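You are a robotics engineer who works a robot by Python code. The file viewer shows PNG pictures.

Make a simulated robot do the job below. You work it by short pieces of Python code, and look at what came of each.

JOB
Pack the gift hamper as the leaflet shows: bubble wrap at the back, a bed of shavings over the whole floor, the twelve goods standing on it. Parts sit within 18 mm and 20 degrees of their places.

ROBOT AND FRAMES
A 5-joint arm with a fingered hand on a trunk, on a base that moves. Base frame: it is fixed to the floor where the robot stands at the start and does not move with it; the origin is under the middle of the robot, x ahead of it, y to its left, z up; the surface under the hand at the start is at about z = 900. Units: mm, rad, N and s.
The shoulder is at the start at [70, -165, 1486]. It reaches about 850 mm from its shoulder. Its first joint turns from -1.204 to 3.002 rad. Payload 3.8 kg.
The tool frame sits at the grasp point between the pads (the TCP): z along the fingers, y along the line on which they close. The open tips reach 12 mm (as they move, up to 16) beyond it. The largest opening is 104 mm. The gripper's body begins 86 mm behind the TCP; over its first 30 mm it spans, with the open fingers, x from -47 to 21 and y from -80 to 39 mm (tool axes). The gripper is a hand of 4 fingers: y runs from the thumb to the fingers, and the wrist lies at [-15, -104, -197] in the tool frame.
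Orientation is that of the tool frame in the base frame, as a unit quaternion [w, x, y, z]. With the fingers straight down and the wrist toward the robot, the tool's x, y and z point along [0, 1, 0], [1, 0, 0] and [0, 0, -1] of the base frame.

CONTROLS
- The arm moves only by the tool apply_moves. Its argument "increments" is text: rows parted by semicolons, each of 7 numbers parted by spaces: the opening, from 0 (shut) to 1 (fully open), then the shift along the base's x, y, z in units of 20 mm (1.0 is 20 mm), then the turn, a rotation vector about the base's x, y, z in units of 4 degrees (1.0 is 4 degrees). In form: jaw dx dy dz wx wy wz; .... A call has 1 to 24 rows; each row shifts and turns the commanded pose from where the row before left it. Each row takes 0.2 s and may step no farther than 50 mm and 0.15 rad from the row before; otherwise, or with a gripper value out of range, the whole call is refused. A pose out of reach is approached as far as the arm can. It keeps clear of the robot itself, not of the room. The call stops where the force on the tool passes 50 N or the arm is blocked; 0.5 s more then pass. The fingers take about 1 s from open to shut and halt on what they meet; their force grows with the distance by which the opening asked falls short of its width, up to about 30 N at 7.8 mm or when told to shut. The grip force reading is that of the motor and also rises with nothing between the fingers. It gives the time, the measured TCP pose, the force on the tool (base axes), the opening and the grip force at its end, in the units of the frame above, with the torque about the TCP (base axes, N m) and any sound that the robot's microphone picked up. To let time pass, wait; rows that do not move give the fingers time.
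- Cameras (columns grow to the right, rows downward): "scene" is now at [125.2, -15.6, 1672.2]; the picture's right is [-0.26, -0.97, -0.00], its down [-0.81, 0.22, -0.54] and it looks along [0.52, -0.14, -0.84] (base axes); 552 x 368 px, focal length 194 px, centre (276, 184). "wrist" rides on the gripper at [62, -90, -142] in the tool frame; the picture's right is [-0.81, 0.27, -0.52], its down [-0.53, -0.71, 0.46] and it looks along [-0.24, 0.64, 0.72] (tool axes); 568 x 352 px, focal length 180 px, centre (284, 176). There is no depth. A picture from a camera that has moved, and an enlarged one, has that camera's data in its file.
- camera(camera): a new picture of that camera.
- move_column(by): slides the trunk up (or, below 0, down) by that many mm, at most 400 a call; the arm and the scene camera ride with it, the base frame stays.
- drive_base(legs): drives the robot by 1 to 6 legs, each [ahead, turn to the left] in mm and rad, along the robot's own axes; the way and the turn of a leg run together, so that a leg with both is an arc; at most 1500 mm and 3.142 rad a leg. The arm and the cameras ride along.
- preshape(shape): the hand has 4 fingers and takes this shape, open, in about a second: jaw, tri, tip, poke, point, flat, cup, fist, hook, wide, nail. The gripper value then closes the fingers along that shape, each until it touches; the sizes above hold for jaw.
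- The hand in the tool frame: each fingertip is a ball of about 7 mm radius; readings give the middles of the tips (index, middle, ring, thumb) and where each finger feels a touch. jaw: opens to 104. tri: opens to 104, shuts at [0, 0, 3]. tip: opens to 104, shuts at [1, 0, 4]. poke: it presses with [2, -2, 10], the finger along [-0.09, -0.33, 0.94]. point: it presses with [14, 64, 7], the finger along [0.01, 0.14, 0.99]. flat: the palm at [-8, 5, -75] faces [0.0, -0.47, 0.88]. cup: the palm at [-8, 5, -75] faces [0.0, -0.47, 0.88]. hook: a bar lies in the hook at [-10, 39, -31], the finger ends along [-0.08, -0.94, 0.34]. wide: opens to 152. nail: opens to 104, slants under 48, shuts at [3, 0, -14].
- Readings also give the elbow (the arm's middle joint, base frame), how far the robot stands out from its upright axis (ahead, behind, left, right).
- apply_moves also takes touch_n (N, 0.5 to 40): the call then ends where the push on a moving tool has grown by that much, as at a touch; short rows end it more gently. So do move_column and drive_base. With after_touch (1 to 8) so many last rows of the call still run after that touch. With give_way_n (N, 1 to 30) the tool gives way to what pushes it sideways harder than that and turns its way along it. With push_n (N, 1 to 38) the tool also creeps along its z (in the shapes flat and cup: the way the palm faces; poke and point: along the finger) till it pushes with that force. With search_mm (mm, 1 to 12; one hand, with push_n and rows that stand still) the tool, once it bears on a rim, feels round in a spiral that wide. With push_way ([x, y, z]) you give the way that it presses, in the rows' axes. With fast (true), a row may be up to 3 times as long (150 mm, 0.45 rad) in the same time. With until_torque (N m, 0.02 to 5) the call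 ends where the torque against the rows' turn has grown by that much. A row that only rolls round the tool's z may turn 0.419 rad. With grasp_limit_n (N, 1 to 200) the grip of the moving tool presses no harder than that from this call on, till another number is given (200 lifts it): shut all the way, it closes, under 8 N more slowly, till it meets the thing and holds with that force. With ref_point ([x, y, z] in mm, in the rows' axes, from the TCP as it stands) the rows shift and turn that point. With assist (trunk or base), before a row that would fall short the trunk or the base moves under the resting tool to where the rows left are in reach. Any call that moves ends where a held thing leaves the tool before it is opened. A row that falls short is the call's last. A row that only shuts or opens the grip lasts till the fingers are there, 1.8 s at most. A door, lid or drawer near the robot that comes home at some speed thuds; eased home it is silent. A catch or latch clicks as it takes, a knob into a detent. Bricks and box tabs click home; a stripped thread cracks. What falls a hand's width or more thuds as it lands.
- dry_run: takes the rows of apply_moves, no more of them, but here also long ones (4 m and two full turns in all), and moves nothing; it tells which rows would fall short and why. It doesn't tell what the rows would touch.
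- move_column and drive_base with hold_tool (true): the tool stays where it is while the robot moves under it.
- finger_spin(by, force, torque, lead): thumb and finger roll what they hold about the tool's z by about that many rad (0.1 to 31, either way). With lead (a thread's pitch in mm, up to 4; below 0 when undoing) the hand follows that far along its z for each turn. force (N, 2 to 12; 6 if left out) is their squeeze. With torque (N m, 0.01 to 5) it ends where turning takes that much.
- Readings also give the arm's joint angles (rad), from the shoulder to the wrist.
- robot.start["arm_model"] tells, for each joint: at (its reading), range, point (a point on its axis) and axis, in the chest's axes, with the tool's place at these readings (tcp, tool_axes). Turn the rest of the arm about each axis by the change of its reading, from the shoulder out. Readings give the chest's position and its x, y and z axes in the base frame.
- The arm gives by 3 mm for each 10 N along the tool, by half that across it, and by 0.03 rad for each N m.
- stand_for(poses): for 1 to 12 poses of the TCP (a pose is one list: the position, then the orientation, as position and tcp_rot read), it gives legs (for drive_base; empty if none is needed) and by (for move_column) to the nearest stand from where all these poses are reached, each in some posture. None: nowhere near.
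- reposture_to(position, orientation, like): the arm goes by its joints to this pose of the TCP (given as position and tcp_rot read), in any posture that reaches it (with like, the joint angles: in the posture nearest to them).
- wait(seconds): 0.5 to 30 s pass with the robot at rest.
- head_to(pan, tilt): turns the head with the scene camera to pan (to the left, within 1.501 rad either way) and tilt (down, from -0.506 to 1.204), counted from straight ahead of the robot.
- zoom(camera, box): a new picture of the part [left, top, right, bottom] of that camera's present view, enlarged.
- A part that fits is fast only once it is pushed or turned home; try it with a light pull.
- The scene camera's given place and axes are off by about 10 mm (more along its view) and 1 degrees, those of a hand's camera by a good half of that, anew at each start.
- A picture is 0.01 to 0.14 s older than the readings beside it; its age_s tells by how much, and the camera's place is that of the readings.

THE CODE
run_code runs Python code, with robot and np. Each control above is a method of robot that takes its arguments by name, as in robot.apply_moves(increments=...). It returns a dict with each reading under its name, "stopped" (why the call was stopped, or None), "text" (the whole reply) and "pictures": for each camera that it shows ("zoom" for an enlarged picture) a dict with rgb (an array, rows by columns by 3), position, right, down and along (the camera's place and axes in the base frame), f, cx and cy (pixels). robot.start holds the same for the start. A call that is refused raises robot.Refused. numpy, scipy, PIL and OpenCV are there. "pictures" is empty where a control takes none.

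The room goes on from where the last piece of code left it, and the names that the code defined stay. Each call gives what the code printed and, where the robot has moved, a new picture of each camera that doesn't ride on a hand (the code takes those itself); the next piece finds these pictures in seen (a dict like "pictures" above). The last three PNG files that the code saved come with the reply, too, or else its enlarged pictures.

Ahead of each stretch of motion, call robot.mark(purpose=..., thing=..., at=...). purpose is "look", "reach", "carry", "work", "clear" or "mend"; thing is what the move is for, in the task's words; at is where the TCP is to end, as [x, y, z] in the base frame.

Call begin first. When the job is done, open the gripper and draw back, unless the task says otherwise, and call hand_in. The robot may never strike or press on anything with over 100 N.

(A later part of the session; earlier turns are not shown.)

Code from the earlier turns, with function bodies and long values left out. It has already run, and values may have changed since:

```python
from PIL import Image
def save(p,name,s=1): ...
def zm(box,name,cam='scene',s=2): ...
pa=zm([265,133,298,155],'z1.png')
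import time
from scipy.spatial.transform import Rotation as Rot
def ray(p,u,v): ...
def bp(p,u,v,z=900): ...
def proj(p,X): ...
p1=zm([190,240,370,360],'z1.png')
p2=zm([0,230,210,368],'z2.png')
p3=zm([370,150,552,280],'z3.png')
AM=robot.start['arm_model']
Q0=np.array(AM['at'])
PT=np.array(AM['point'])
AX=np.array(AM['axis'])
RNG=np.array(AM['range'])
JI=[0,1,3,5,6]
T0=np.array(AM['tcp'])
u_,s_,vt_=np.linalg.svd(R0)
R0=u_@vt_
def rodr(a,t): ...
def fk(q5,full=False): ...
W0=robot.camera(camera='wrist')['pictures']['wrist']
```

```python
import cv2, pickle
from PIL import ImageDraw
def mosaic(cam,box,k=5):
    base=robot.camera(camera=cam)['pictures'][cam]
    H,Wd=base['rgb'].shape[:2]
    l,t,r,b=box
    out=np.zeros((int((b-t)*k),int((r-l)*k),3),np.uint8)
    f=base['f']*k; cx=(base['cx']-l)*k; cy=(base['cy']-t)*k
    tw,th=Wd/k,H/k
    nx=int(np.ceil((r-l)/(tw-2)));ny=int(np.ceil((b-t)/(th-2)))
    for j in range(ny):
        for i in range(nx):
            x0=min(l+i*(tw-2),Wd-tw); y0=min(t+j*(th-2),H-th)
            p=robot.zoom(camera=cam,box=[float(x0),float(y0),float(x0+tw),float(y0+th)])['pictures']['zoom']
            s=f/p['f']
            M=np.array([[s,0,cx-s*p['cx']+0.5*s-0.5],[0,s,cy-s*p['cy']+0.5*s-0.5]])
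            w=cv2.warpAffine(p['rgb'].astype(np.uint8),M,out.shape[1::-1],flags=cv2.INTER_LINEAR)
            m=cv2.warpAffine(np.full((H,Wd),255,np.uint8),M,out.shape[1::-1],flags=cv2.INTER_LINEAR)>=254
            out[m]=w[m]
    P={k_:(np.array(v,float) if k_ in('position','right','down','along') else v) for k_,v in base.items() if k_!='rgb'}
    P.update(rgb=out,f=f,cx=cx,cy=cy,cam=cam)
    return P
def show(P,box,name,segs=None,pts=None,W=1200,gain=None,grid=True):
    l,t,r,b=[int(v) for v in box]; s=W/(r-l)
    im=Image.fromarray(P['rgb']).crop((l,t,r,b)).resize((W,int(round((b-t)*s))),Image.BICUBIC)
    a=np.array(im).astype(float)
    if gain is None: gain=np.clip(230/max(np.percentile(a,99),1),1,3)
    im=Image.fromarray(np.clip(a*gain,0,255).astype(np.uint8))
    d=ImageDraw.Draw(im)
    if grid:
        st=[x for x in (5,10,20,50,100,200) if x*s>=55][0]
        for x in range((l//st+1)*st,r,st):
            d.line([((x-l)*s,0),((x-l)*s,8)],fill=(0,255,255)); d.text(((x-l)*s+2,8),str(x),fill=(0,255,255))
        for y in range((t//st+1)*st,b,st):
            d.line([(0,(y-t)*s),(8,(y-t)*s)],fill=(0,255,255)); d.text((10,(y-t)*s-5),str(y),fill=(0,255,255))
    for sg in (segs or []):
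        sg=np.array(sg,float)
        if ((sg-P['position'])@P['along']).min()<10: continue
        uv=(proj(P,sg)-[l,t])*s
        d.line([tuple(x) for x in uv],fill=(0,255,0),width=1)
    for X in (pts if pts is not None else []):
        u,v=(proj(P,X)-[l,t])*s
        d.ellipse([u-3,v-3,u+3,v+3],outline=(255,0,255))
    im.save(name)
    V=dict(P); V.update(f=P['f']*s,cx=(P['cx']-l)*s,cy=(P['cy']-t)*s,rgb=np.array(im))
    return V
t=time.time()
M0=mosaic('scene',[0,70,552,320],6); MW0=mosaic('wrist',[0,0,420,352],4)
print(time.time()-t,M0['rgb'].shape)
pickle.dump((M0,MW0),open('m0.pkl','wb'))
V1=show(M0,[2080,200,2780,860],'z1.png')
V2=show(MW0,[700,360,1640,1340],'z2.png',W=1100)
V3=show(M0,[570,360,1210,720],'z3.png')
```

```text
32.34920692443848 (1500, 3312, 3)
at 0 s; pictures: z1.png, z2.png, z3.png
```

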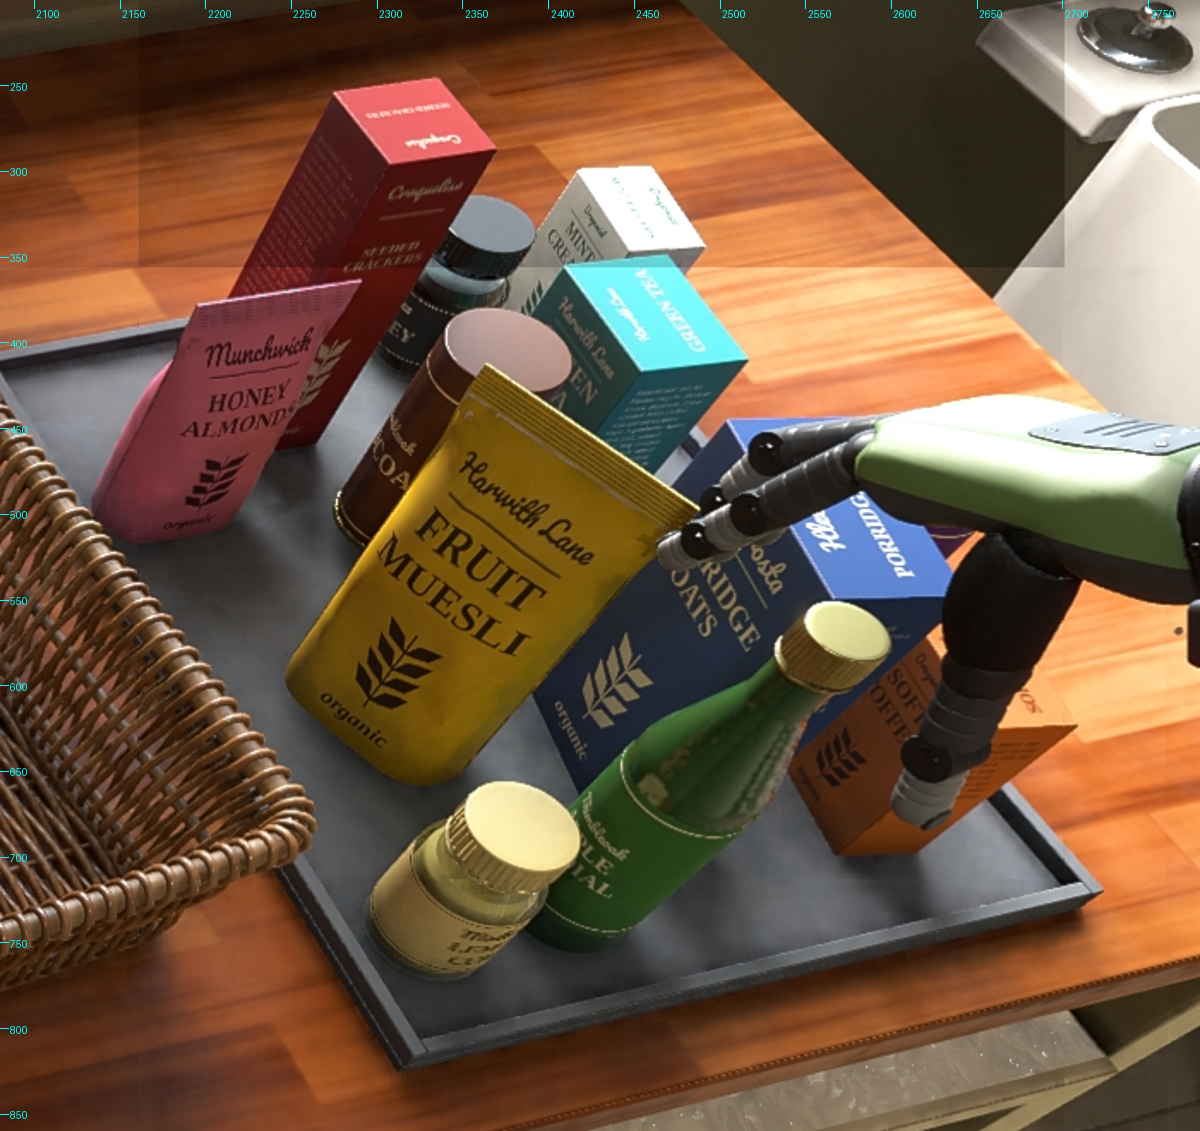

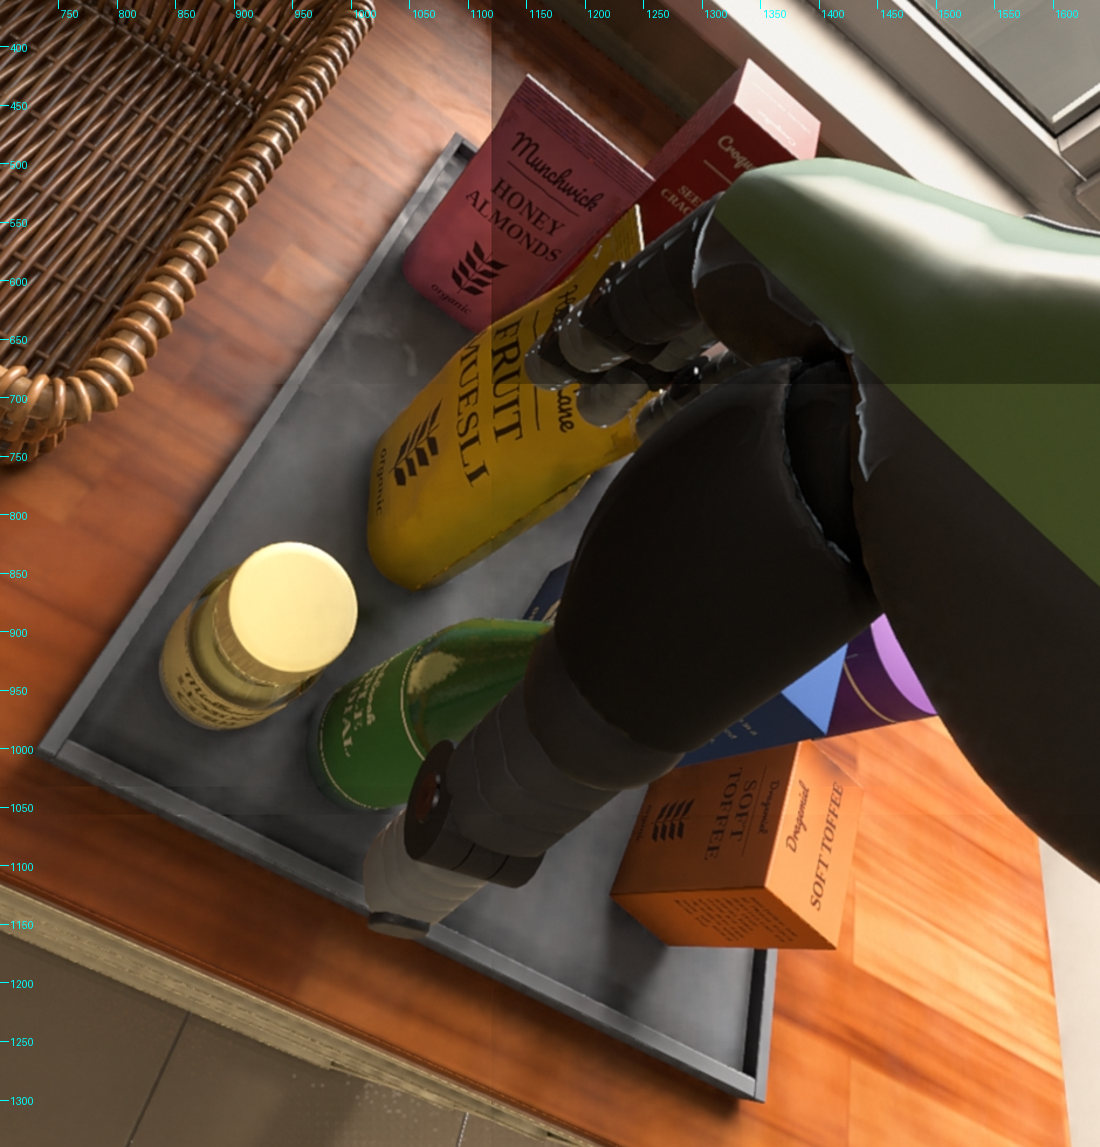

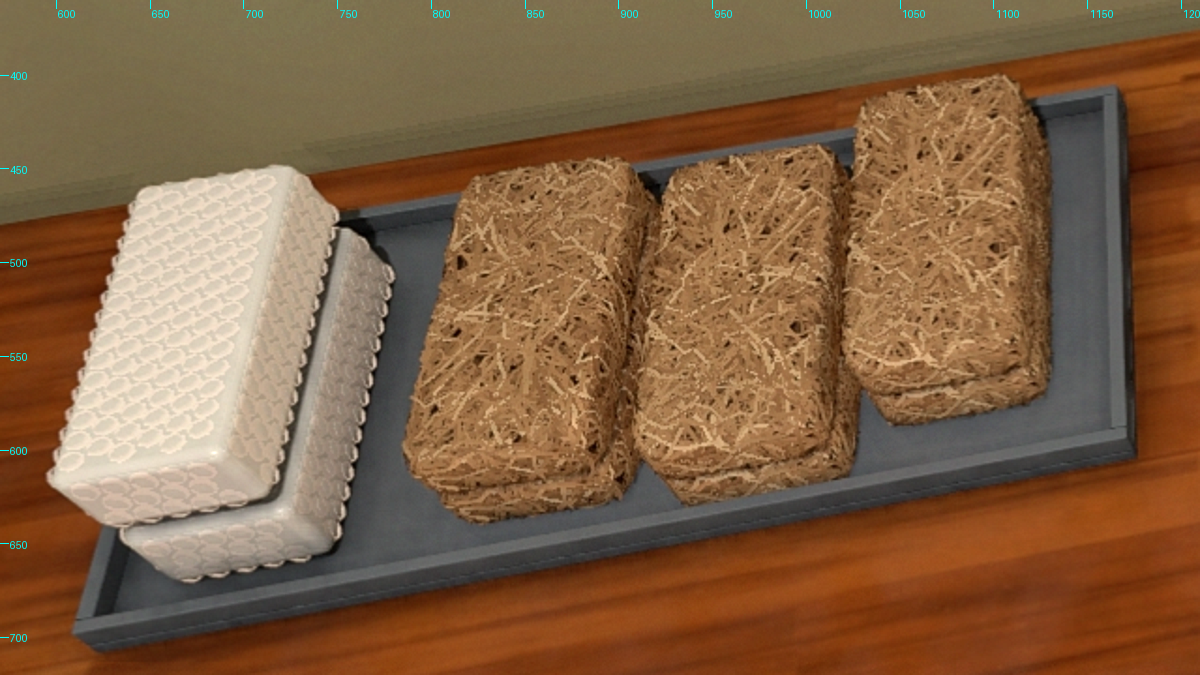

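```python
def hgt(P,foot,top,z0=904):
    B=bp(P,*foot,z0); o,d=ray(P,*top)
    s=((B-o)[:2]@d[:2])/(d[:2]@d[:2]); X=o+s*d
    return B,X[2],np.linalg.norm((X-B)[:2])
def tri(*obs):
    A=np.zeros((3,3));b=np.zeros(3);L=[]
    for P,(u,v) in obs:
        o,d=ray(P,u,v); M=np.eye(3)-np.outer(d,d); A+=M;b+=M@o;L.append((o,M))
    X=np.linalg.solve(A,b); return X,[round(float(np.linalg.norm(M@(X-o))),1) for o,M in L]
print('bubble',hgt(V3,(340,552),(228,455)))
for z in (985,): print([bp(V3,u,v,z) for u,v in [(140,187),(292,163),(228,455),(48,478)]])
print('pad',hgt(V3,(1048,398),(1022,345)),hgt(V3,(890,428),(843,365)))
for pts in ([(468,175),(625,155),(595,440),(400,465)],[(672,162),(830,140),(828,428),(630,455)],[(860,95),(1018,72),(1022,345),(840,368)]):
    print([bp(V3,u,v,950) for u,v in pts])
print('tray corners',[bp(V3,u,v,900) for u,v in [(100,652),(1138,458)]])
print('goods tray FL',tri((V1,(415,1055)),(V2,(38,750))),'FR',tri((V1,(1103,892)),(V2,(765,1100))))
print('red top',tri((V1,(334,92)),(V2,(748,60))),tri((V1,(389,164)),(V2,(735,102))),tri((V1,(438,78)),(V2,(820,122))))
print('pink top',tri((V1,(197,304)),(V2,(527,75))),tri((V1,(361,281)),(V2,(655,178))))
print('yellow top',tri((V1,(486,364)),(V2,(636,205))))
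print('jar',tri((V1,(521,826)),(V2,(293,606))))
print('orange',tri((V1,(1077,726)),(V2,(836,948))),tri((V1,(836,853)),(V2,(611,893))))
print('blue',tri((V1,(832,598)),(V2,(782,690))))
```

```text
bubble (array([814.528, 544.524, 904.   ]), np.float64(972.5169669155448), np.float64(0.20185204186667544))
[array([965.497, 594.947, 985.   ]), array([963.744, 534.621, 985.   ]), array([802.355, 534.377, 985.   ]), array([808.468, 599.932, 985.   ])]
pad (array([821.711, 252.538, 904.   ]), np.float64(939.145453752805), np.float64(2.268887249402668)) (array([822.551, 320.135, 904.   ]), np.float64(948.16208736063), np.float64(0.42807649098471134))
[array([978.011, 485.123, 950.   ]), array([972.709, 417.953, 950.   ]), array([805.902, 417.475, 950.   ]), array([813.078, 493.5  , 950.   ])]
[array([962.642, 397.138, 950.   ]), array([958.399, 328.676, 950.   ]), array([787.45 , 324.823, 950.   ]), array([794.035, 402.946, 950.   ])]
[array([984.623, 316.112, 950.   ]), array([981.125, 245.43 , 950.   ]), array([812.195, 246.479, 950.   ]), array([819.238, 320.848, 950.   ])]
tray corners [array([790.18 , 636.168, 900.   ]), array([780.835, 216.596, 900.   ])]
goods tray FL (array([ 371.289, -581.237,  905.151]), [6.4, 6.4]) FR (array([  382.461, -1022.59 ,   820.59 ]), [0.6, 0.6])
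red top (array([ 743.577, -680.879, 1099.054]), [8.4, 8.4]) (array([ 693.275, -677.303, 1100.153]), [8.9, 8.9]) (array([ 736.299, -728.142, 1102.011]), [8.3, 8.3])
pink top (array([ 679.019, -594.259, 1053.46 ]), [8.9, 8.9]) (array([ 669.223, -669.754, 1057.72 ]), [9.3, 9.3])
yellow top (array([ 575.691, -646.682, 1099.888]), [8.3, 8.3])
jar (array([ 428.899, -625.367,  984.24 ]), [7.5, 7.5])
orange (array([  457.968, -1031.441,   861.574]), [4.6, 4.6]) (array([ 426.8  , -865.355,  863.063]), [6.3, 6.3])
blue (array([ 500.608, -838.508,  986.615]), [12.5, 12.5])
at 0 s; pictures: none, as the robot has not moved
```

```python
for inc in ['1 0 0 1 0 0 0;'*8,'1 0 0 -1 0 0 0;'*8,'1 1 0 0 0 0 0;'*8,'1 0 1 0 0 0 0;'*12,'1 0 0 0 0 0 1;'*8,'1 0 0 0 0 0 -1;'*8,'1 0 0 0 1 0 0;'*8]:
    r=robot.dry_run(increments=inc.strip(';'))
    print(inc[:16],r['text'],'\n')
print(r.keys())
```

```text
1 0 0 1 0 0 0;1  would fall short: row 1, 2, 3, 4, 5, 6, 7, 8 (row 1: the arm can't take that pose from this posture; short by 19.0 mm and 0.0 rad; no clear posture reaches the last pose from here; with assist the robot looks for a place from which the rows are in reach)
fingertips at the last pose, as now bent (base frame): [[466.0, -633.0, 1288.0], [467.0, -650.0, 1287.0], [467.0, -667.0, 1291.0], [349.0, -639.0, 1289.0]] 

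1 0 0 -1 0 0 0;1 would fall short: row 1, 2, 3, 4, 5, 6, 7, 8 (row 1: the arm can't take that pose from this posture; short by 18.0 mm and 0.0 rad; no clear posture reaches the last pose from here; with assist the robot looks for a place from which the rows are in reach)
fingertips at the last pose, as now bent (base frame): [[466.0, -633.0, 968.0], [467.0, -650.0, 967.0], [467.0, -667.0, 971.0], [349.0, -639.0, 969.0]] 

1 1 0 0 0 0 0;1  would fall short: row 1, 2, 3, 4, 5, 6, 7, 8 (row 1: the arm can't take that pose from this posture; short by 18.0 mm and 0.0 rad; no clear posture reaches the last pose from here; with assist the robot looks for a place from which the rows are in reach)
fingertips at the last pose, as now bent (base frame): [[626.0, -633.0, 1128.0], [627.0, -650.0, 1127.0], [627.0, -667.0, 1131.0], [509.0, -639.0, 1129.0]] 

1 0 1 0 0 0 0;1  would fall short: row 1, 2, 3, 4, 5, 6, 7, 8, 9, 10, 11, 12 (row 1: the arm can't take that pose from this posture; short by 18.0 mm and 0.0 rad; no clear posture reaches the last pose from here; with assist the robot looks for a place from which the rows are in reach)
fingertips at the last pose, as now bent (base frame): [[466.0, -393.0, 1128.0], [467.0, -410.0, 1127.0], [467.0, -427.0, 1131.0], [349.0, -399.0, 1129.0]] 

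1 0 0 0 0 0 1;1  would fall short: row 1, 2, 3, 4, 5, 6, 8 (row 1: the arm can't take that pose from this posture; short by 1.0 mm and 0.052 rad; no clear posture reaches the last pose from here; with assist the robot looks for a place from which the rows are in reach)
fingertips at the last pose, as now bent (base frame): [[454.0, -604.0, 1128.0], [464.0, -617.0, 1127.0], [473.0, -632.0, 1131.0], [358.0, -671.0, 1129.0]] 

1 0 0 0 0 0 -1;1 would fall short: row 1, 2, 3, 7, 8 (row 1: the arm can't take that pose from this posture; short by 1.0 mm and 0.052 rad; no clear posture reaches the last pose from here; with assist the robot looks for a place from which the rows are in reach)
fingertips at the last pose, as now bent (base frame): [[460.0, -665.0, 1128.0], [452.0, -680.0, 1127.0], [443.0, -694.0, 1131.0], [358.0, -608.0, 1129.0]] 

1 0 0 0 1 0 0;1  would fall short: row 1, 2, 3, 4, 5, 6, 7, 8 (row 1: the arm can't take that pose from this posture; short by 1.0 mm and 0.07 rad; no clear posture reaches the last pose from here; it does with the tool turned by [-0.367, -0.314, -0.192] rad about the base axes; with assist the robot looks for a place from which the rows are in reach)
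fingertips at the last pose, as now bent (base frame): [[466.0, -633.0, 1132.0], [467.0, -647.0, 1122.0], [467.0, -663.0, 1116.0], [349.0, -638.0, 1129.0]] 

dict_keys(['stopped', 'text', 'would fall short', 'fingertips at the last pose, as now bent (base frame)', 'pictures'])
at 0 s; pictures: scene
```

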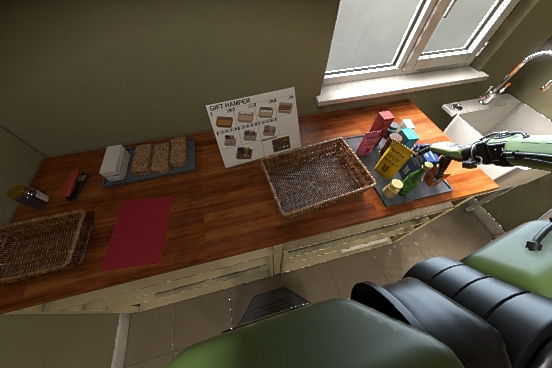

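```python
def q2R(q): return Rot.from_quat([q[1],q[2],q[3],q[0]]).as_matrix()
def R2q(R):
    x,y,z,w=Rot.from_matrix(R).as_quat(); return [float(w),float(x),float(y),float(z)]
def rows_from(poses,jaws):
    out=[]
    for k in range(1,len(poses)):
        dp=(poses[k][0]-poses[k-1][0])/20
        dw=Rot.from_matrix(poses[k][1]@poses[k-1][1].T).as_rotvec()/np.radians(4)
        j=jaws if np.isscalar(jaws) else jaws[k-1]
        out.append(' '.join(['%.4f'%j]+['%.4f'%x for x in list(dp)+list(dw)]))
    return ';'.join(out)
qa=Q0[JI]
for qb,dz in [(qa+[0.8,-0.5,0.2,-0.5,0.3],0),(qa+[0.8,-0.5,0.2,-0.5,0.3],-10),(qa+[0.8,-0.5,0.2,-0.5,0.3],-30),(qa+[0.8,-0.5,0.2,-0.5,0.3],-60),(qa+[1.5,-0.3,0.,-0.2,0.],0)]:
    ps=[]
    for s in np.linspace(0,1,21):
        p,R=fk(qa+(qb-qa)*s); ps.append((p+[0,0,dz*s],R))
    r=robot.dry_run(increments=rows_from(ps,1)); print(dz,r['text'],'\n')
```

```text
0 every row is in reach
fingertips at the last pose, as now bent (base frame): [[592.0, -656.0, 1278.0], [587.0, -667.0, 1267.0], [578.0, -679.0, 1258.0], [528.0, -575.0, 1223.0]] 

-10 would fall short: row 11 (row 11: the arm can't take that pose from this posture; short by 10.0 mm and 0.052 rad; another posture of the arm reaches the last pose; with assist the robot looks for a place from which the rows are in reach)
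fingertips at the last pose, as now bent (base frame): [[592.0, -656.0, 1268.0], [587.0, -667.0, 1257.0], [578.0, -679.0, 1248.0], [528.0, -575.0, 1213.0]] 

-30 would fall short: row 4, 8, 12 (row 4: the arm can't take that pose from this posture; short by 9.0 mm and 0.052 rad; no clear posture reaches the last pose from here; with assist the robot looks for a place from which the rows are in reach)
fingertips at the last pose, as now bent (base frame): [[592.0, -656.0, 1248.0], [587.0, -667.0, 1237.0], [578.0, -679.0, 1228.0], [528.0, -575.0, 1193.0]] 

-60 would fall short: row 2, 4, 6, 8, 10, 12, 14, 17, 19 (row 2: the arm can't take that pose from this posture; short by 8.0 mm and 0.052 rad; the last pose is in reach with the trunk moved by -50.0 mm; with assist the robot looks for a place from which the rows are in reach)
fingertips at the last pose, as now bent (base frame): [[592.0, -656.0, 1218.0], [587.0, -667.0, 1207.0], [578.0, -679.0, 1198.0], [528.0, -575.0, 1163.0]] 

0 every row is in reach
fingertips at the last pose, as now bent (base frame): [[535.0, -694.0, 1730.0], [536.0, -710.0, 1725.0], [532.0, -726.0, 1719.0], [526.0, -658.0, 1619.0]]
at 0 s; pictures: scene
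```

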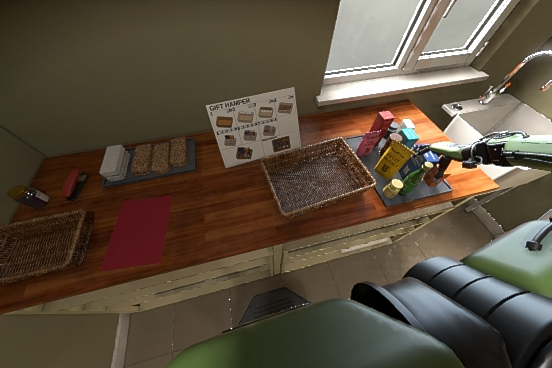

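```python
VL=show(M0,[1200,80,1840,620],'z1.png')
```

```text
at 0 s; pictures: z1.png
```

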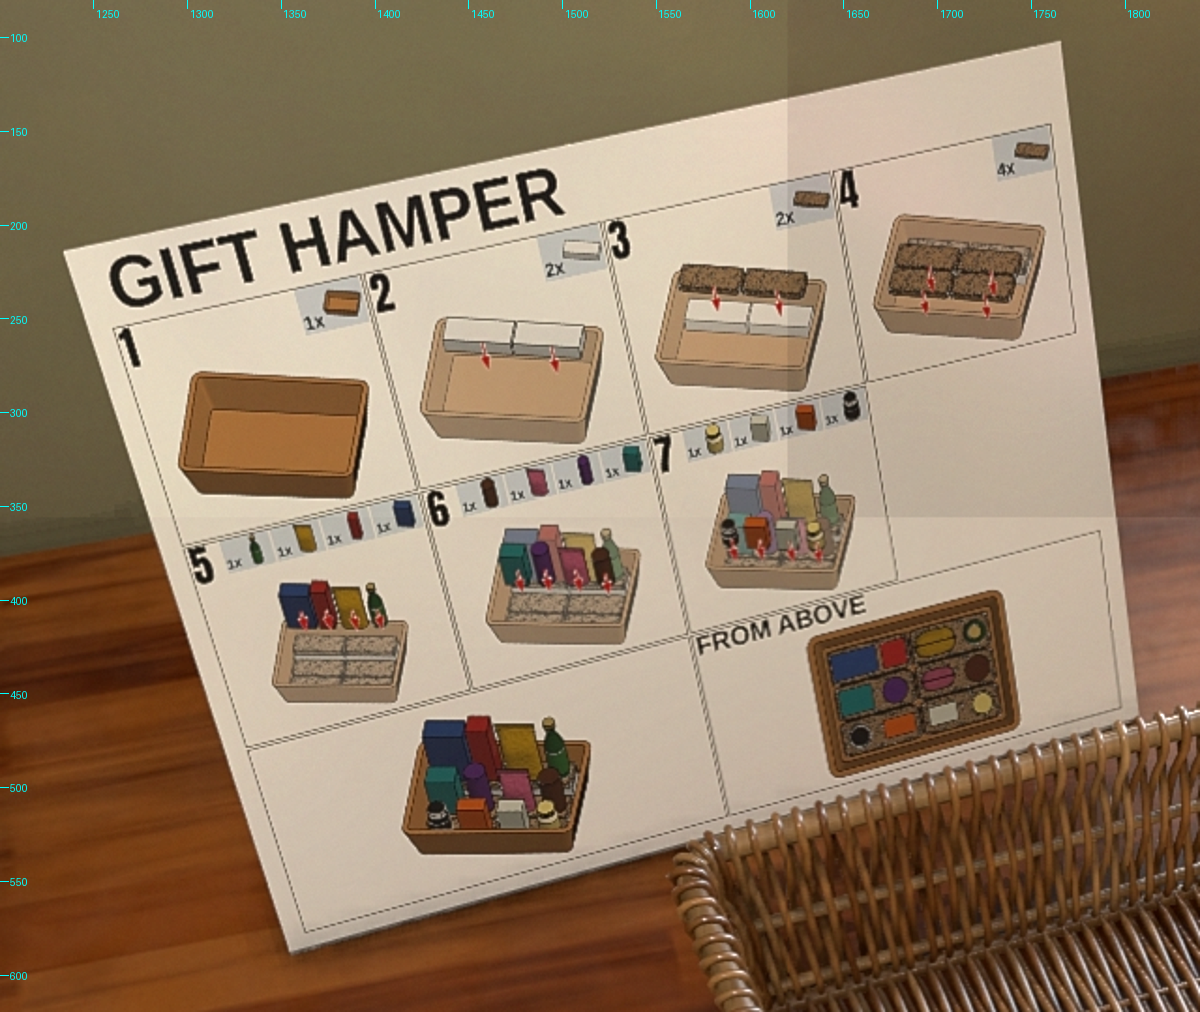

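```python
from scipy.optimize import least_squares
cs=np.array([(64,250),(1061,41),(291,952)],float)
inner=np.array([(113,327),(1051,124),(1121,708),(306,932)],float)
def leafmodel(x):
    O=np.array([x[0],x[1],902.]); R=Rot.from_rotvec(x[2:5]).as_matrix(); ex=R@[0,-1,0]; ez=R@[0,0,1]
    return O,ex,ez
def res(x):
    O,ex,ez=leafmodel(x); w,h,a,b,c,d=x[5:]
    P=[O+ez*h,O+ez*h+ex*w,O]; I=[O+ex*a+ez*d,O+ex*b+ez*d,O+ex*b+ez*c,O+ex*a+ez*c]
    return np.r_[(proj(VL,P)-cs).ravel(),(proj(VL,I)-inner).ravel()]
s=least_squares(res,[760,72,0,0.3,0,400,300,10,390,10,260]); print(s.x,np.abs(s.fun).max())
LO,Lex,Lez=leafmodel(s.x); LW,LH=s.x[5:7]; print(LO,LO+Lex*LW,LO+Lez*LH,LO+Lez*LH+Lex*LW)
def rect(P,O,ex,ey,w,h,sc):
    U,V=np.meshgrid((np.arange(int(w*sc))+.5)/sc,(np.arange(int(h*sc))+.5)/sc)
    X=O+U[...,None]*ex+V[...,None]*ey
    uv=proj(P,X.reshape(-1,3)).reshape(U.shape+(2,)).astype(np.float32)-0.5
    return cv2.remap(P['rgb'],uv[...,0],uv[...,1],cv2.INTER_CUBIC)
a=rect(pa,LO+Lex*240+Lez*100,Lex,-Lez,130,95,9)
Image.fromarray(np.clip(a*1.8,0,255).astype(np.uint8)).save('z1.png')
```

```text
[758.281  72.776  -0.019   0.532   0.089 410.07  293.601   8.721 401.337   7.167 263.594] 0.5336930326341189
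[758.281  72.776 902.   ] [ 795.242 -335.62   900.028] [ 906.825   84.998 1154.956] [ 943.786 -323.398 1152.983]
at 0 s; pictures: z1.png
```

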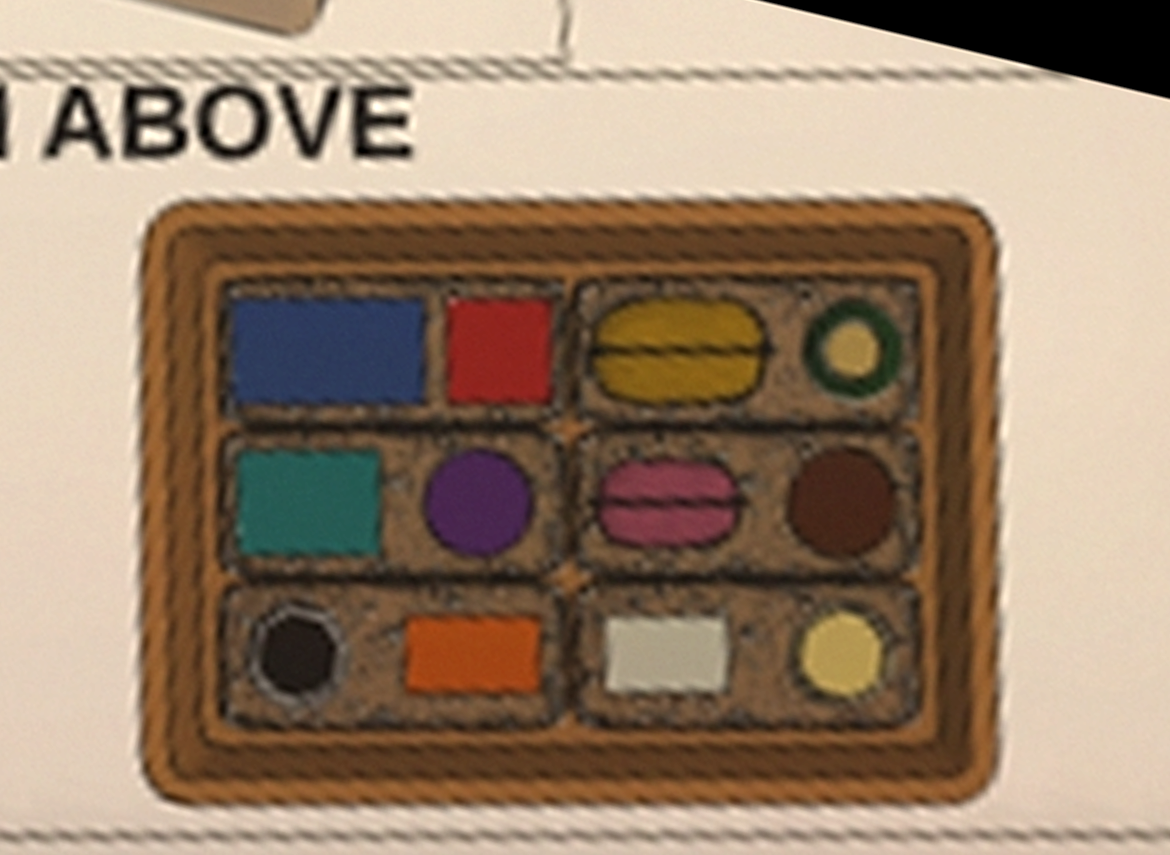

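```python
def Rz(a): return rodr(np.array([0,0,1.]),a)
def Ry(a): return rodr(np.array([0,1.,0]),a)
def Rx(a): return rodr(np.array([1.,0,0]),a)
RD=np.array([[0,1,0],[1,0,0],[0,0,-1.]])
D=np.radians
def ori(yaw,phi=0,pit=0):
    # yaw: heading of tool y (deg); phi>0: fingers point toward -tool x (right of heading); pit>0: fingers point along heading
    return Rz(D(yaw))@Rx(-D(phi))@Ry(-D(pit))@RD
print(ori(90,30))
for yaw,phi in [(90,0),(90,15),(90,30),(90,45),(-90,-30),(-90,0)]:
    r=robot.stand_for(poses=[[890,570,960]+R2q(ori(yaw,phi))]); print(yaw,phi,r['text'])
```

```text
[[-0.866  0.     0.5  ]
 [ 0.     1.    -0.   ]
 [-0.5    0.    -0.866]]
90 0 legs: None
by: None
90 15 legs: None
by: None
90 30 legs: None
by: None
90 45 legs: None
by: None
-90 -30 legs: None
by: None
-90 0 legs: None
by: None
at 0 s; pictures: scene
```

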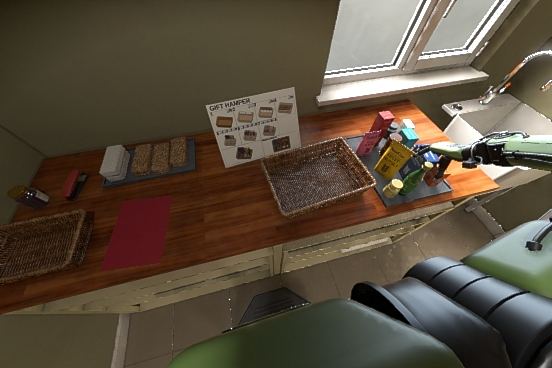

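```python
Va=show(MW0,[0,900,700,1408],'z1.png',W=1100)
Vb=show(M0,[2420,400,2900,720],'z2.png')
Vc=show(M0,[1250,1200,1900,1500],'z3.png')
```

```text
at 0 s; pictures: z1.png, z2.png, z3.png
```

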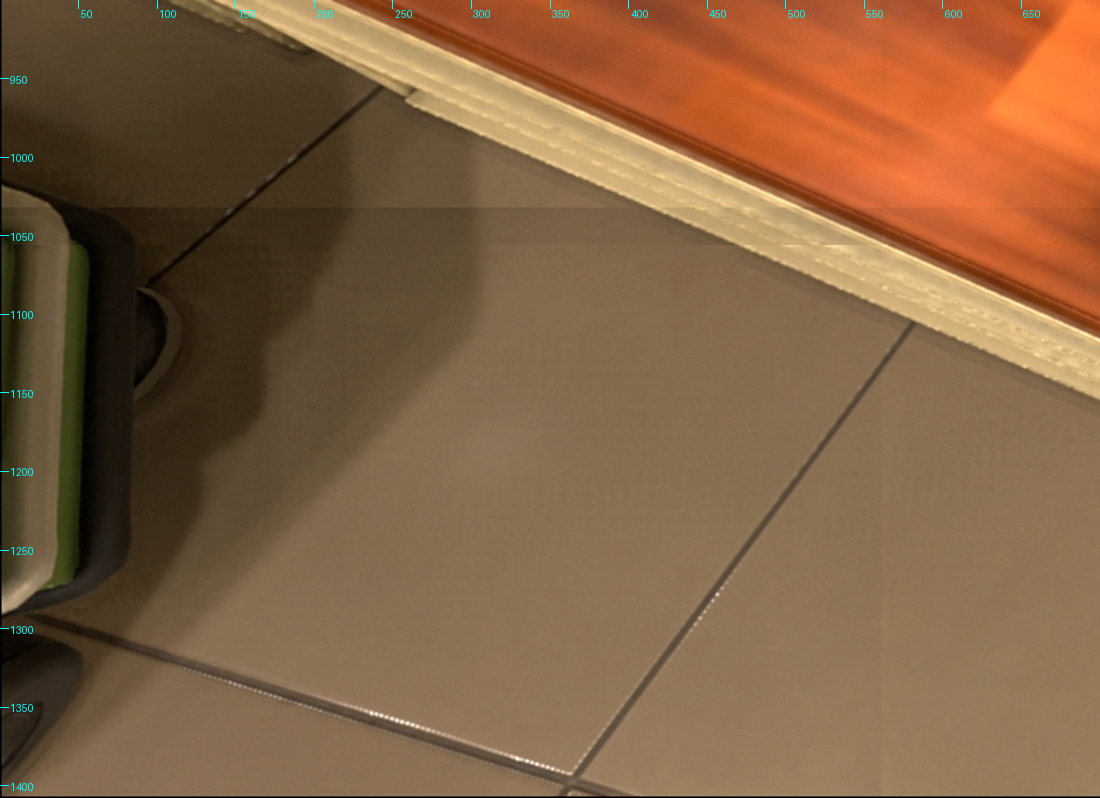

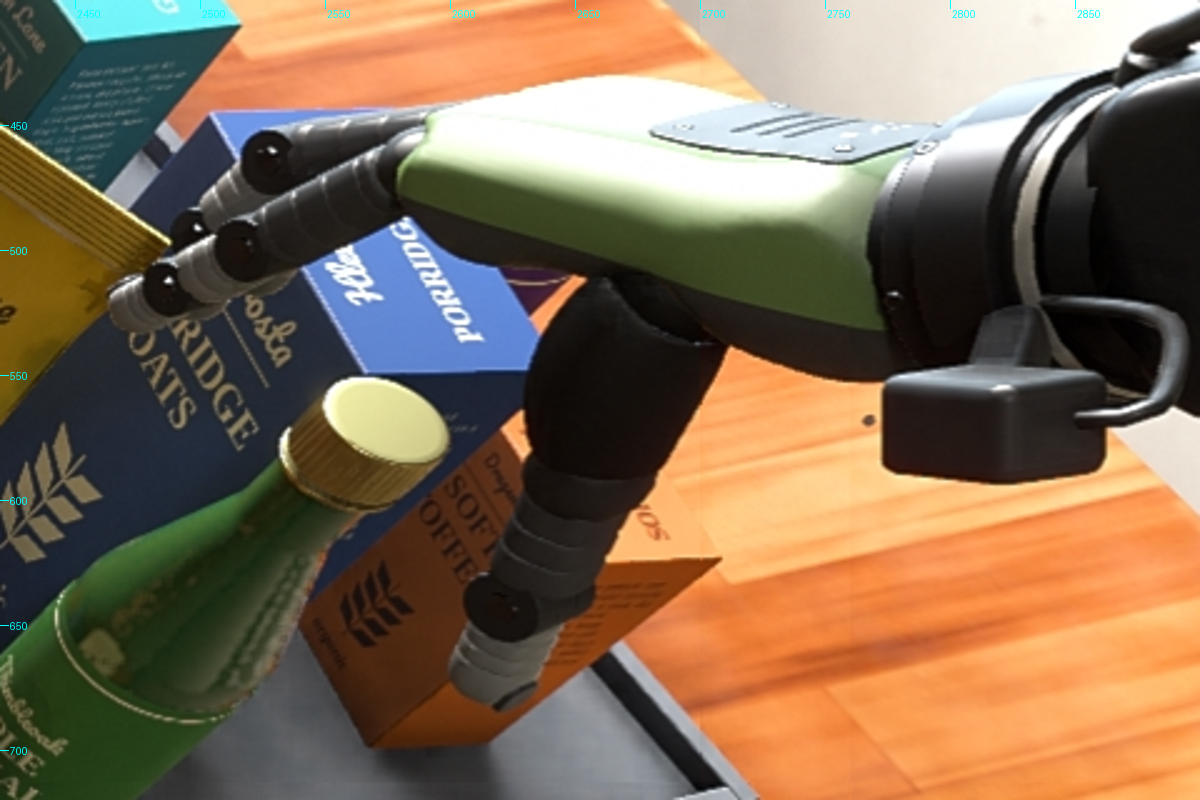

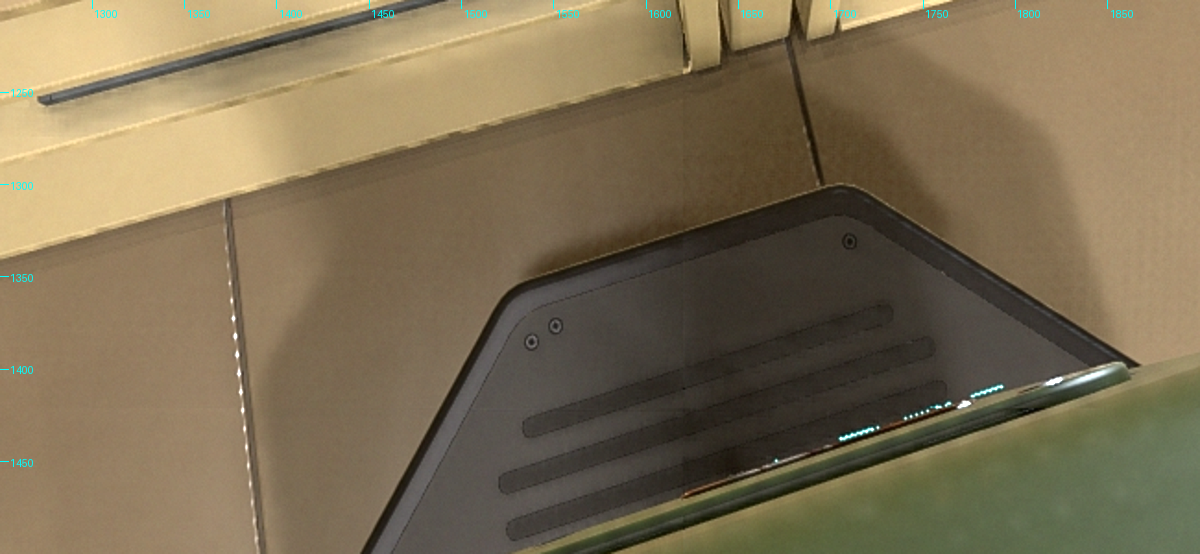

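```python
for z in (0,60,120): print(z,[bp(Va,u,v,z) for u,v in [(130,235),(130,555),(180,335),(82,660),(0,770)]])
print('cab',[bp(Va,u,v,0) for u,v in [(405,100),(1100,400)]],[bp(Va,u,v,900) for u,v in [(350,0),(1100,335)]])
st=robot.start
Rt=q2R(st['tcp_rot']); Pt=np.array(st['position'])
tips=[Pt+Rt@np.array(t) for t in st['fingertips']]
print(proj(Vb,tips),proj(V2,tips))
def intool(P,u,v,x):
    o,d=ray(P,u,v); o=Rt.T@(o-Pt); d=Rt.T@d
    return o+d*(x-o[0])/d[0]
for n,(u,v),x in [('itip',(135,305),6.6),('idip',(165,290),14),('ipip',(238,250),15),('imcp',(400,170),14),('ttip',(495,672),0),('tip',(497,605),10),('tbase',(620,380),0),('mpip',(268,160),-3)]:
    print(n,intool(Vb,u,v,x))
```

```text
0 [array([244.739, -65.924,   0.   ]), array([ 109.496, -206.403,    0.   ]), array([ 207.71 , -132.345,    0.   ]), array([  64.262, -229.036,    0.   ]), array([  17.303, -238.938,    0.   ])]
60 [array([248.161, -89.994,  60.   ]), array([ 119.297, -223.849,   60.   ]), array([ 212.879, -153.283,   60.   ]), array([  76.196, -245.414,   60.   ]), array([  31.451, -254.849,   60.   ])]
120 [array([ 251.583, -114.065,  120.   ]), array([ 129.097, -241.294,  120.   ]), array([ 218.047, -174.221,  120.   ]), array([  88.129, -261.791,  120.   ]), array([  45.6  , -270.759,  120.   ])]
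cab [array([ 362.912, -116.913,    0.   ]), array([ 349.169, -661.988,    0.   ])] [array([ 343.083, -419.217,  900.   ]), array([ 338.578, -593.101,  900.   ])]
[[143.294 232.896]
 [199.361 216.256]
 [265.134 189.483]
 [495.023 596.967]] [[556.959 362.172]
 [610.591 395.785]
 [670.126 420.204]
 [426.255 859.762]]
itip [ 6.6   46.714 18.228]
idip [14.    39.606  2.321]
ipip [ 15.     32.366 -20.419]
imcp [ 14.     17.995 -62.208]
ttip [  0.    -71.701  13.833]
tip [ 10.    -64.33   -6.506]
tbase [  0.    -41.287 -55.01 ]
mpip [ -3.     51.311 -26.412]
at 0 s; pictures: none, as the robot has not moved
```

```python
SH=np.array([69.9,-169.15,0.1]); WT=R0.T@(PT[5]-T0); AT=R0.T@AX[6]; AT/=np.linalg.norm(AT)
LIM=RNG[JI]; RZERO=fk(np.zeros(5))[1]
def wrap(a): return (a+np.pi)%(2*np.pi)-np.pi
def qfrom(W,a,f,d,Rr):
    q1=np.arctan2(f[2],f[0]); d0=np.array([np.sin(q1),0,-np.cos(q1)])
    q2=np.arctan2(-d[1],d@d0)
    v=W-29.67*f-339.5*d
    q4=np.arctan2(v@f,v@d)+np.arctan2(29.67,283.5)
    q6=wrap(np.arctan2(a@f,a@d)-q4)
    Rp=Ry(-q1)@Rx(-q2)@Ry(-(q4+q6))
    M=Rp.T@Rr@RZERO.T
    q7=-np.arctan2(M[1,0],M[0,0])
    return np.array([q1,q2,q4,q6,q7])
def ikh(p,R,B,hr=(1000,1486),marg=0.03):
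    # all (q,h) for pose p,R with base B=(x,y,th) of the chest
    Rb=Rz(B[2]); Rr=Rb.T@R; W=Rb.T@(np.array(p)+R@WT-[B[0],B[1],0])-SH; a=Rr@AT
    hs=np.arange(hr[0],hr[1]+.1,2.0); out=[]
    def geo(hs,s1,s2):
        Ws=np.tile(W,(len(hs),1)); Ws[:,2]-=hs
        n=np.cross(Ws,a); n/=np.linalg.norm(n,axis=1)[:,None]+1e-12
        f=np.cross(n,[0,1.,0]); f/=np.linalg.norm(f,axis=1)[:,None]+1e-12; f*=s1
        d=np.cross(n,f)*s2
        return Ws,f,d,np.linalg.norm(Ws-29.67*f-339.5*d,axis=1)-285.05
    for s1 in(1,-1):
        for s2 in(1,-1):
            _,_,_,e=geo(hs,s1,s2)
            for i in np.nonzero(e[:-1]*e[1:]<0)[0]:
                h=hs[i]+2*e[i]/(e[i]-e[i+1])
                Ws,f,d,ee=geo(np.array([h]),s1,s2)
                if abs(ee[0])>1: continue
                q=qfrom(Ws[0],a,f[0],d[0],Rr)
                if np.all(q>LIM[:,0]+marg) and np.all(q<LIM[:,1]-marg): out.append((q,h))
    return out
def wfk(q,h,B,full=False):
    Rb=Rz(B[2]); o=np.array([B[0],B[1],h])
    if full:
        p,R,pts,axs=fk(q,True); return o+Rb@p,Rb@R,o+pts@Rb.T,axs@Rb.T
    p,R=fk(q); return o+Rb@p,Rb@R
qq=np.array([0.3,1.0,0.9,-0.4,0.7]); p,R=wfk(qq,1300,(10,20,0.5)); print(ikh(p,R,(10,20,0.5)))
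for yaw,sg in ((90,1),(-90,-1)):
  for phi in (10,15,20,25,30,35,40):
    best=[]
    for th in (30,45,60,75,90):
        bb=None
        for by in range(-100,900,10):
            for q,h in ikh([890,455,940],ori(yaw,sg*phi),(45,by,D(th))):
                if bb is None or q[2]>bb[0]: bb=(q[2],th,by,round(h),q.round(2))
        if bb: best.append(bb)
    print(yaw,phi,[b[1:] for b in best])
```

```text
[(array([-0.939,  1.956,  1.122, -0.473,  2.219]), np.float64(1202.1580139598427)), (array([ 0.3  ,  1.   ,  0.901, -0.4  ,  0.7  ]), np.float64(1299.9585788928482))]
90 10 []
90 15 []
90 20 [(60, 400, 1101, array([-0.82,  1.97,  0.62,  1.02,  1.35])), (75, 290, 1182, array([-0.88,  1.77,  0.59,  0.87,  1.35])), (90, 320, 1081, array([ 2.25,  1.57,  0.22, -1.52, -1.79]))]
90 25 [(60, 360, 1132, array([-0.81,  1.98,  0.83,  0.75,  1.31])), (75, 270, 1209, array([-0.86,  1.75,  0.74,  0.65,  1.28])), (90, 200, 1228, array([-0.87,  1.56,  0.47,  0.76,  1.29]))]
90 30 [(60, 350, 1156, array([-0.78,  1.95,  0.97,  0.55,  1.22])), (75, 250, 1219, array([-0.83,  1.75,  0.86,  0.48,  1.22])), (90, 170, 1241, array([-0.86,  1.58,  0.6 ,  0.56,  1.24]))]
90 35 [(45, 490, 1038, array([-0.66,  2.11,  0.93,  0.76,  1.17])), (60, 330, 1157, array([-0.76,  1.95,  1.07,  0.39,  1.17])), (75, 230, 1219, array([-0.81,  1.76,  0.95,  0.32,  1.17])), (90, 150, 1248, array([-0.83,  1.58,  0.7 ,  0.39,  1.18]))]
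90 40 [(45, 470, 1055, array([-0.62,  2.09,  1.09,  0.56,  1.1 ])), (60, 320, 1157, array([-0.72,  1.93,  1.16,  0.25,  1.1 ])), (75, 220, 1220, array([-0.77,  1.74,  1.04,  0.18,  1.08])), (90, 130, 1247, array([-0.8 ,  1.58,  0.79,  0.24,  1.12]))]
-90 10 [(60, 630, 1171, array([ 0.86,  1.18,  0.52, -1.62,  1.66])), (75, 500, 1095, array([ 0.9 ,  1.35,  0.54, -1.81,  1.69]))]
-90 15 [(60, 580, 1114, array([ 0.84,  1.17,  0.79, -1.81,  1.72])), (75, 470, 1058, array([ 0.89,  1.35,  0.71, -1.9 ,  1.75])), (90, 420, 1030, array([ 0.91,  1.58,  0.42, -1.78,  1.72]))]
-90 20 [(60, 550, 1092, array([ 0.81,  1.16,  0.93, -1.88,  1.8 ])), (75, 450, 1032, array([ 0.87,  1.35,  0.83, -1.95,  1.81])), (90, 380, 1007, array([ 0.89,  1.55,  0.57, -1.86,  1.81]))]
-90 25 [(45, 700, 1140, array([ 0.77,  1.04,  0.93, -1.62,  1.77])), (60, 530, 1075, array([ 0.78,  1.15,  1.04, -1.91,  1.88])), (75, 420, 1026, array([ 0.83,  1.32,  0.92, -1.97,  1.9 ])), (90, 340, 1001, array([ 0.85,  1.5 ,  0.67, -1.9 ,  1.92]))]
-90 30 [(45, 670, 1128, array([ 0.71,  1.02,  1.08, -1.67,  1.88])), (60, 510, 1070, array([ 0.73,  1.14,  1.14, -1.92,  1.97])), (75, 390, 1031, array([ 0.77,  1.28,  1.  , -1.98,  2.02])), (90, 300, 1010, array([ 0.8 ,  1.45,  0.74, -1.9 ,  2.04]))]
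-90 35 [(45, 660, 1093, array([ 0.7 ,  1.05,  1.18, -1.71,  1.92])), (60, 500, 1056, array([ 0.7 ,  1.15,  1.22, -1.92,  2.04])), (75, 370, 1033, array([ 0.72,  1.26,  1.08, -1.97,  2.12])), (90, 280, 1001, array([ 0.75,  1.43,  0.81, -1.9 ,  2.13]))]
-90 40 [(45, 650, 1075, array([ 0.67,  1.06,  1.27, -1.71,  2.  ])), (60, 490, 1049, array([ 0.64,  1.15,  1.29, -1.91,  2.13])), (75, 370, 1005, array([ 0.69,  1.3 ,  1.15, -1.98,  2.16])), (90, 260, 1000, array([ 0.7 ,  1.41,  0.87, -1.9 ,  2.22]))]
at 0 s; pictures: none, as the robot has not moved
```

```python
for yaw in (4,184):
 for th in (75,):
  for P_ in ([645,-225,930],[655,-400,930],[495,-235,925],[505,-410,925]):
    print('yaw',yaw,'th',th,P_)
    for L in range(0,1001,100):
        B=(45-L*np.cos(D(th)),270-L*np.sin(D(th)),D(th))
        s=ikh(P_,ori(yaw,25),B)
        if s: print('   ',L,np.round(B[:2]),[(round(h),q.round(2)) for q,h in s])
```

```text
yaw 4 th 75 [645, -225, 930]
    0 [ 45. 270.] [(1382, array([ 2.59,  2.36,  0.6 , -0.88, -1.71]))]
    700 [-136. -406.] [(1015, array([ 0.92,  1.11,  1.21, -1.92,  0.24])), (1381, array([ 0.41,  0.83,  0.77, -1.18,  0.74]))]
yaw 4 th 75 [655, -400, 930]
    200 [-7. 77.] [(1363, array([ 2.33,  2.28,  0.16, -0.61, -1.51]))]
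    300 [-33. -20.] [(1452, array([-0.86,  0.88,  0.39,  0.1 ,  1.67]))]
    800 [-162. -503.] [(1420, array([ 0.51,  0.87,  0.32, -0.8 ,  0.66]))]
yaw 4 th 75 [495, -235, 925]
    400 [ -59. -116.] [(1476, array([-1.06,  0.98,  1.7 , -1.09,  1.86]))]
    700 [-136. -406.] [(1422, array([-0.06,  0.75,  1.45, -1.53,  1.08]))]
yaw 4 th 75 [505, -410, 925]
    200 [-7. 77.] [(1353, array([ 2.81,  2.39,  1.15, -1.27, -1.87]))]
    900 [-188. -599.] [(1410, array([ 0.13,  0.77,  1.18, -1.41,  0.95]))]
yaw 184 th 75 [645, -225, 930]
yaw 184 th 75 [655, -400, 930]
yaw 184 th 75 [495, -235, 925]
yaw 184 th 75 [505, -410, 925]
at 0 s; pictures: none, as the robot has not moved
```

```python
def scan(P_,R,ths,bys,bx=45,hr=(1100,1486)):
    for th in ths:
        s=''
        for by in bys:
            so=ikh(P_,R,(bx,by,D(th)),hr)
            for q,h in so: s+=' %d:h%d(%.1f,%.1f,%.1f,%.1f,%.1f)'%(by,h,*q)
        if s: print(' th',th,s)
for P_ in ([645,-225,930],[505,-410,925]):
    print(P_); scan(P_,ori(4,25),range(-30,106,15),range(-600,500,100))
```

```text
[645, -225, 930]
 th -15  200:h1284(0.6,0.1,1.3,-1.2,-0.5)
 th 0  100:h1215(0.5,0.3,1.8,-1.6,-0.3)
 th 15  0:h1211(0.4,0.5,2.0,-1.8,0.0) 100:h1450(0.1,0.5,1.4,-0.9,0.1) 400:h1257(-1.1,1.9,0.9,0.1,1.8)
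 th 30  -100:h1228(0.2,0.6,2.1,-1.9,0.3) 0:h1410(-0.1,0.7,1.7,-1.2,0.6) 300:h1365(-1.0,1.5,1.2,-0.2,1.7) 400:h1309(-1.0,1.5,0.8,0.2,1.6)
 th 45  -200:h1267(0.1,0.7,2.1,-1.9,0.6) -100:h1412(-0.3,0.8,1.8,-1.3,0.9) 0:h1472(-0.5,0.9,1.5,-1.0,1.0) 300:h1440(-0.8,1.1,0.7,0.0,1.4) 400:h1323(-0.9,1.2,0.3,0.5,1.5)
 th 60  -300:h1328(-0.1,0.8,1.9,-1.8,0.9) -200:h1440(-0.4,0.8,1.7,-1.4,1.1) 0:h1479(-0.9,1.1,1.5,-0.8,1.6)
 th 75  -400:h1407(-0.1,0.7,1.6,-1.7,1.1) 200:h1472(2.8,2.4,0.6,-0.7,-1.9) 300:h1313(2.5,2.3,0.6,-1.0,-1.6)
 th 90  -600:h1340(0.3,0.8,1.3,-1.8,1.0) 200:h1304(2.6,2.5,1.0,-1.2,-1.5)
[505, -410, 925]
 th -15  200:h1196(-0.9,2.4,1.5,-0.1,1.9) 300:h1112(-0.9,2.3,1.0,0.3,1.8)
 th 0  -100:h1303(-0.0,0.4,2.2,-1.5,-0.1) 100:h1303(-1.0,2.0,1.8,-0.5,1.7) 200:h1290(-1.0,1.9,1.5,-0.2,1.6) 300:h1233(-1.0,1.9,1.1,0.2,1.6)
 th 15  -100:h1377(-0.4,0.8,2.1,-1.2,0.5) 0:h1354(-0.9,1.6,2.0,-0.9,1.5) 0:h1469(-0.4,0.8,1.6,-0.7,0.6) 100:h1395(-0.8,1.4,1.6,-0.5,1.2) 200:h1382(-0.8,1.4,1.2,-0.1,1.3) 300:h1313(-0.9,1.5,0.8,0.3,1.4)
 th 30  -200:h1325(-0.6,1.0,2.3,-1.5,1.0) 300:h1351(-0.8,1.2,0.4,0.5,1.2)
 th 45  -300:h1307(-0.6,1.0,2.5,-1.8,1.2) 200:h1471(2.7,2.3,0.2,-0.7,-2.2) 300:h1260(2.4,2.1,0.4,-1.1,-1.8)
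 th 60  -300:h1371(-1.1,1.2,2.3,-1.6,1.8) 200:h1327(2.7,2.3,0.9,-1.3,-1.9)
 th 75  -400:h1406(-0.9,0.9,2.2,-1.7,1.7) 100:h1138(2.5,2.3,1.5,-1.8,-1.6) 100:h1195(2.6,2.4,1.4,-1.7,-1.7)
 th 90  -600:h1448(-0.4,0.7,1.8,-1.8,1.5) -500:h1475(-0.7,0.7,1.9,-1.6,1.7) -400:h1455(-1.1,0.8,2.0,-1.5,2.0)
at 0 s; pictures: none, as the robot has not moved
```

```python
robot.mark(purpose='look',thing='floor on the way to the packing tray',at=[408.6,-639.8,1130.9])
r=robot.head_to(pan=1.0,tilt=1.0)
print(r['text'])
```

```text
time_s: 1.8
position: [408.6, -639.8, 1130.9]
tcp_rot: [0.002, 0.708, 0.707, -0.001]
force: [-0.7, 0.9, -0.2]
torque: [-0.02, 0.03, 0.0]
finger_gap: 103.3
finger_force: 0.0
shape: jaw
fingertips: [[6.6, 57.6, 3.3], [-10.9, 59.1, 3.9], [-27.6, 60.0, -0.1], [0.0, -59.1, 1.4]]
joint angles: [-0.925, 1.756, 0.0, 1.086, 0.0, 0.483, 1.756]
elbow: [137.1, -498.9, 1499.9]
trunk travel left (down, up): [-938.0, 2.0]
robot x, y, heading: [3.2, 9.1, -0.004]
stands out: [484.0, 272.0, 309.0, 709.0]
chest position: [-0.1, 4.6, 1486.0]
chest axes: [[1.0, -0.0002, 0.0], [0.0002, 1.0, 0.0003], [0.0, -0.0003, 1.0]]
head pan, tilt: [1.0, 1.0]
at 2 s; pictures: scene
```

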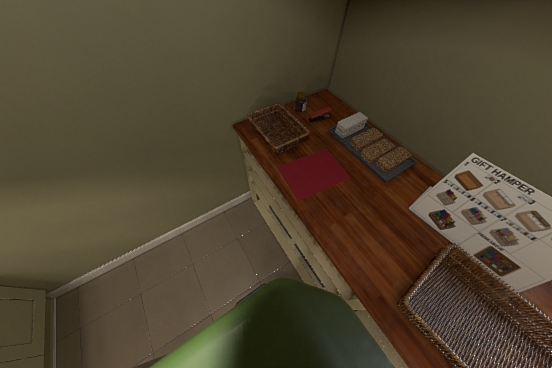

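```python
M1=mosaic('scene',[0,70,552,368],4)
print({k:v for k,v in M1.items() if k!='rgb'})
print([bp(seen['scene'],u,v,0) for u,v in [(55,297),(55,367),(250,200)]])
Va=show(M1,[0,500,1300,1190],'z1.png')
Vb=show(M1,[900,50,1800,700],'z2.png')
```

```text
{'position': array([  92.1,   70. , 1672.3]), 'right': array([ 0.841, -0.541, -0.   ]), 'down': array([-0.455, -0.708, -0.54 ]), 'along': array([ 0.292,  0.455, -0.842]), 'f': 778.0, 'cx': 1104.0, 'cy': 456.0, 'age_s': 0.016, 'cam': 'scene'}
[array([-1251.898,  1021.775,     0.   ]), array([-1261.241,   568.989,    -0.   ]), array([360.119, 954.329,  -0.   ])]
at 2 s; pictures: z1.png, z2.png
```

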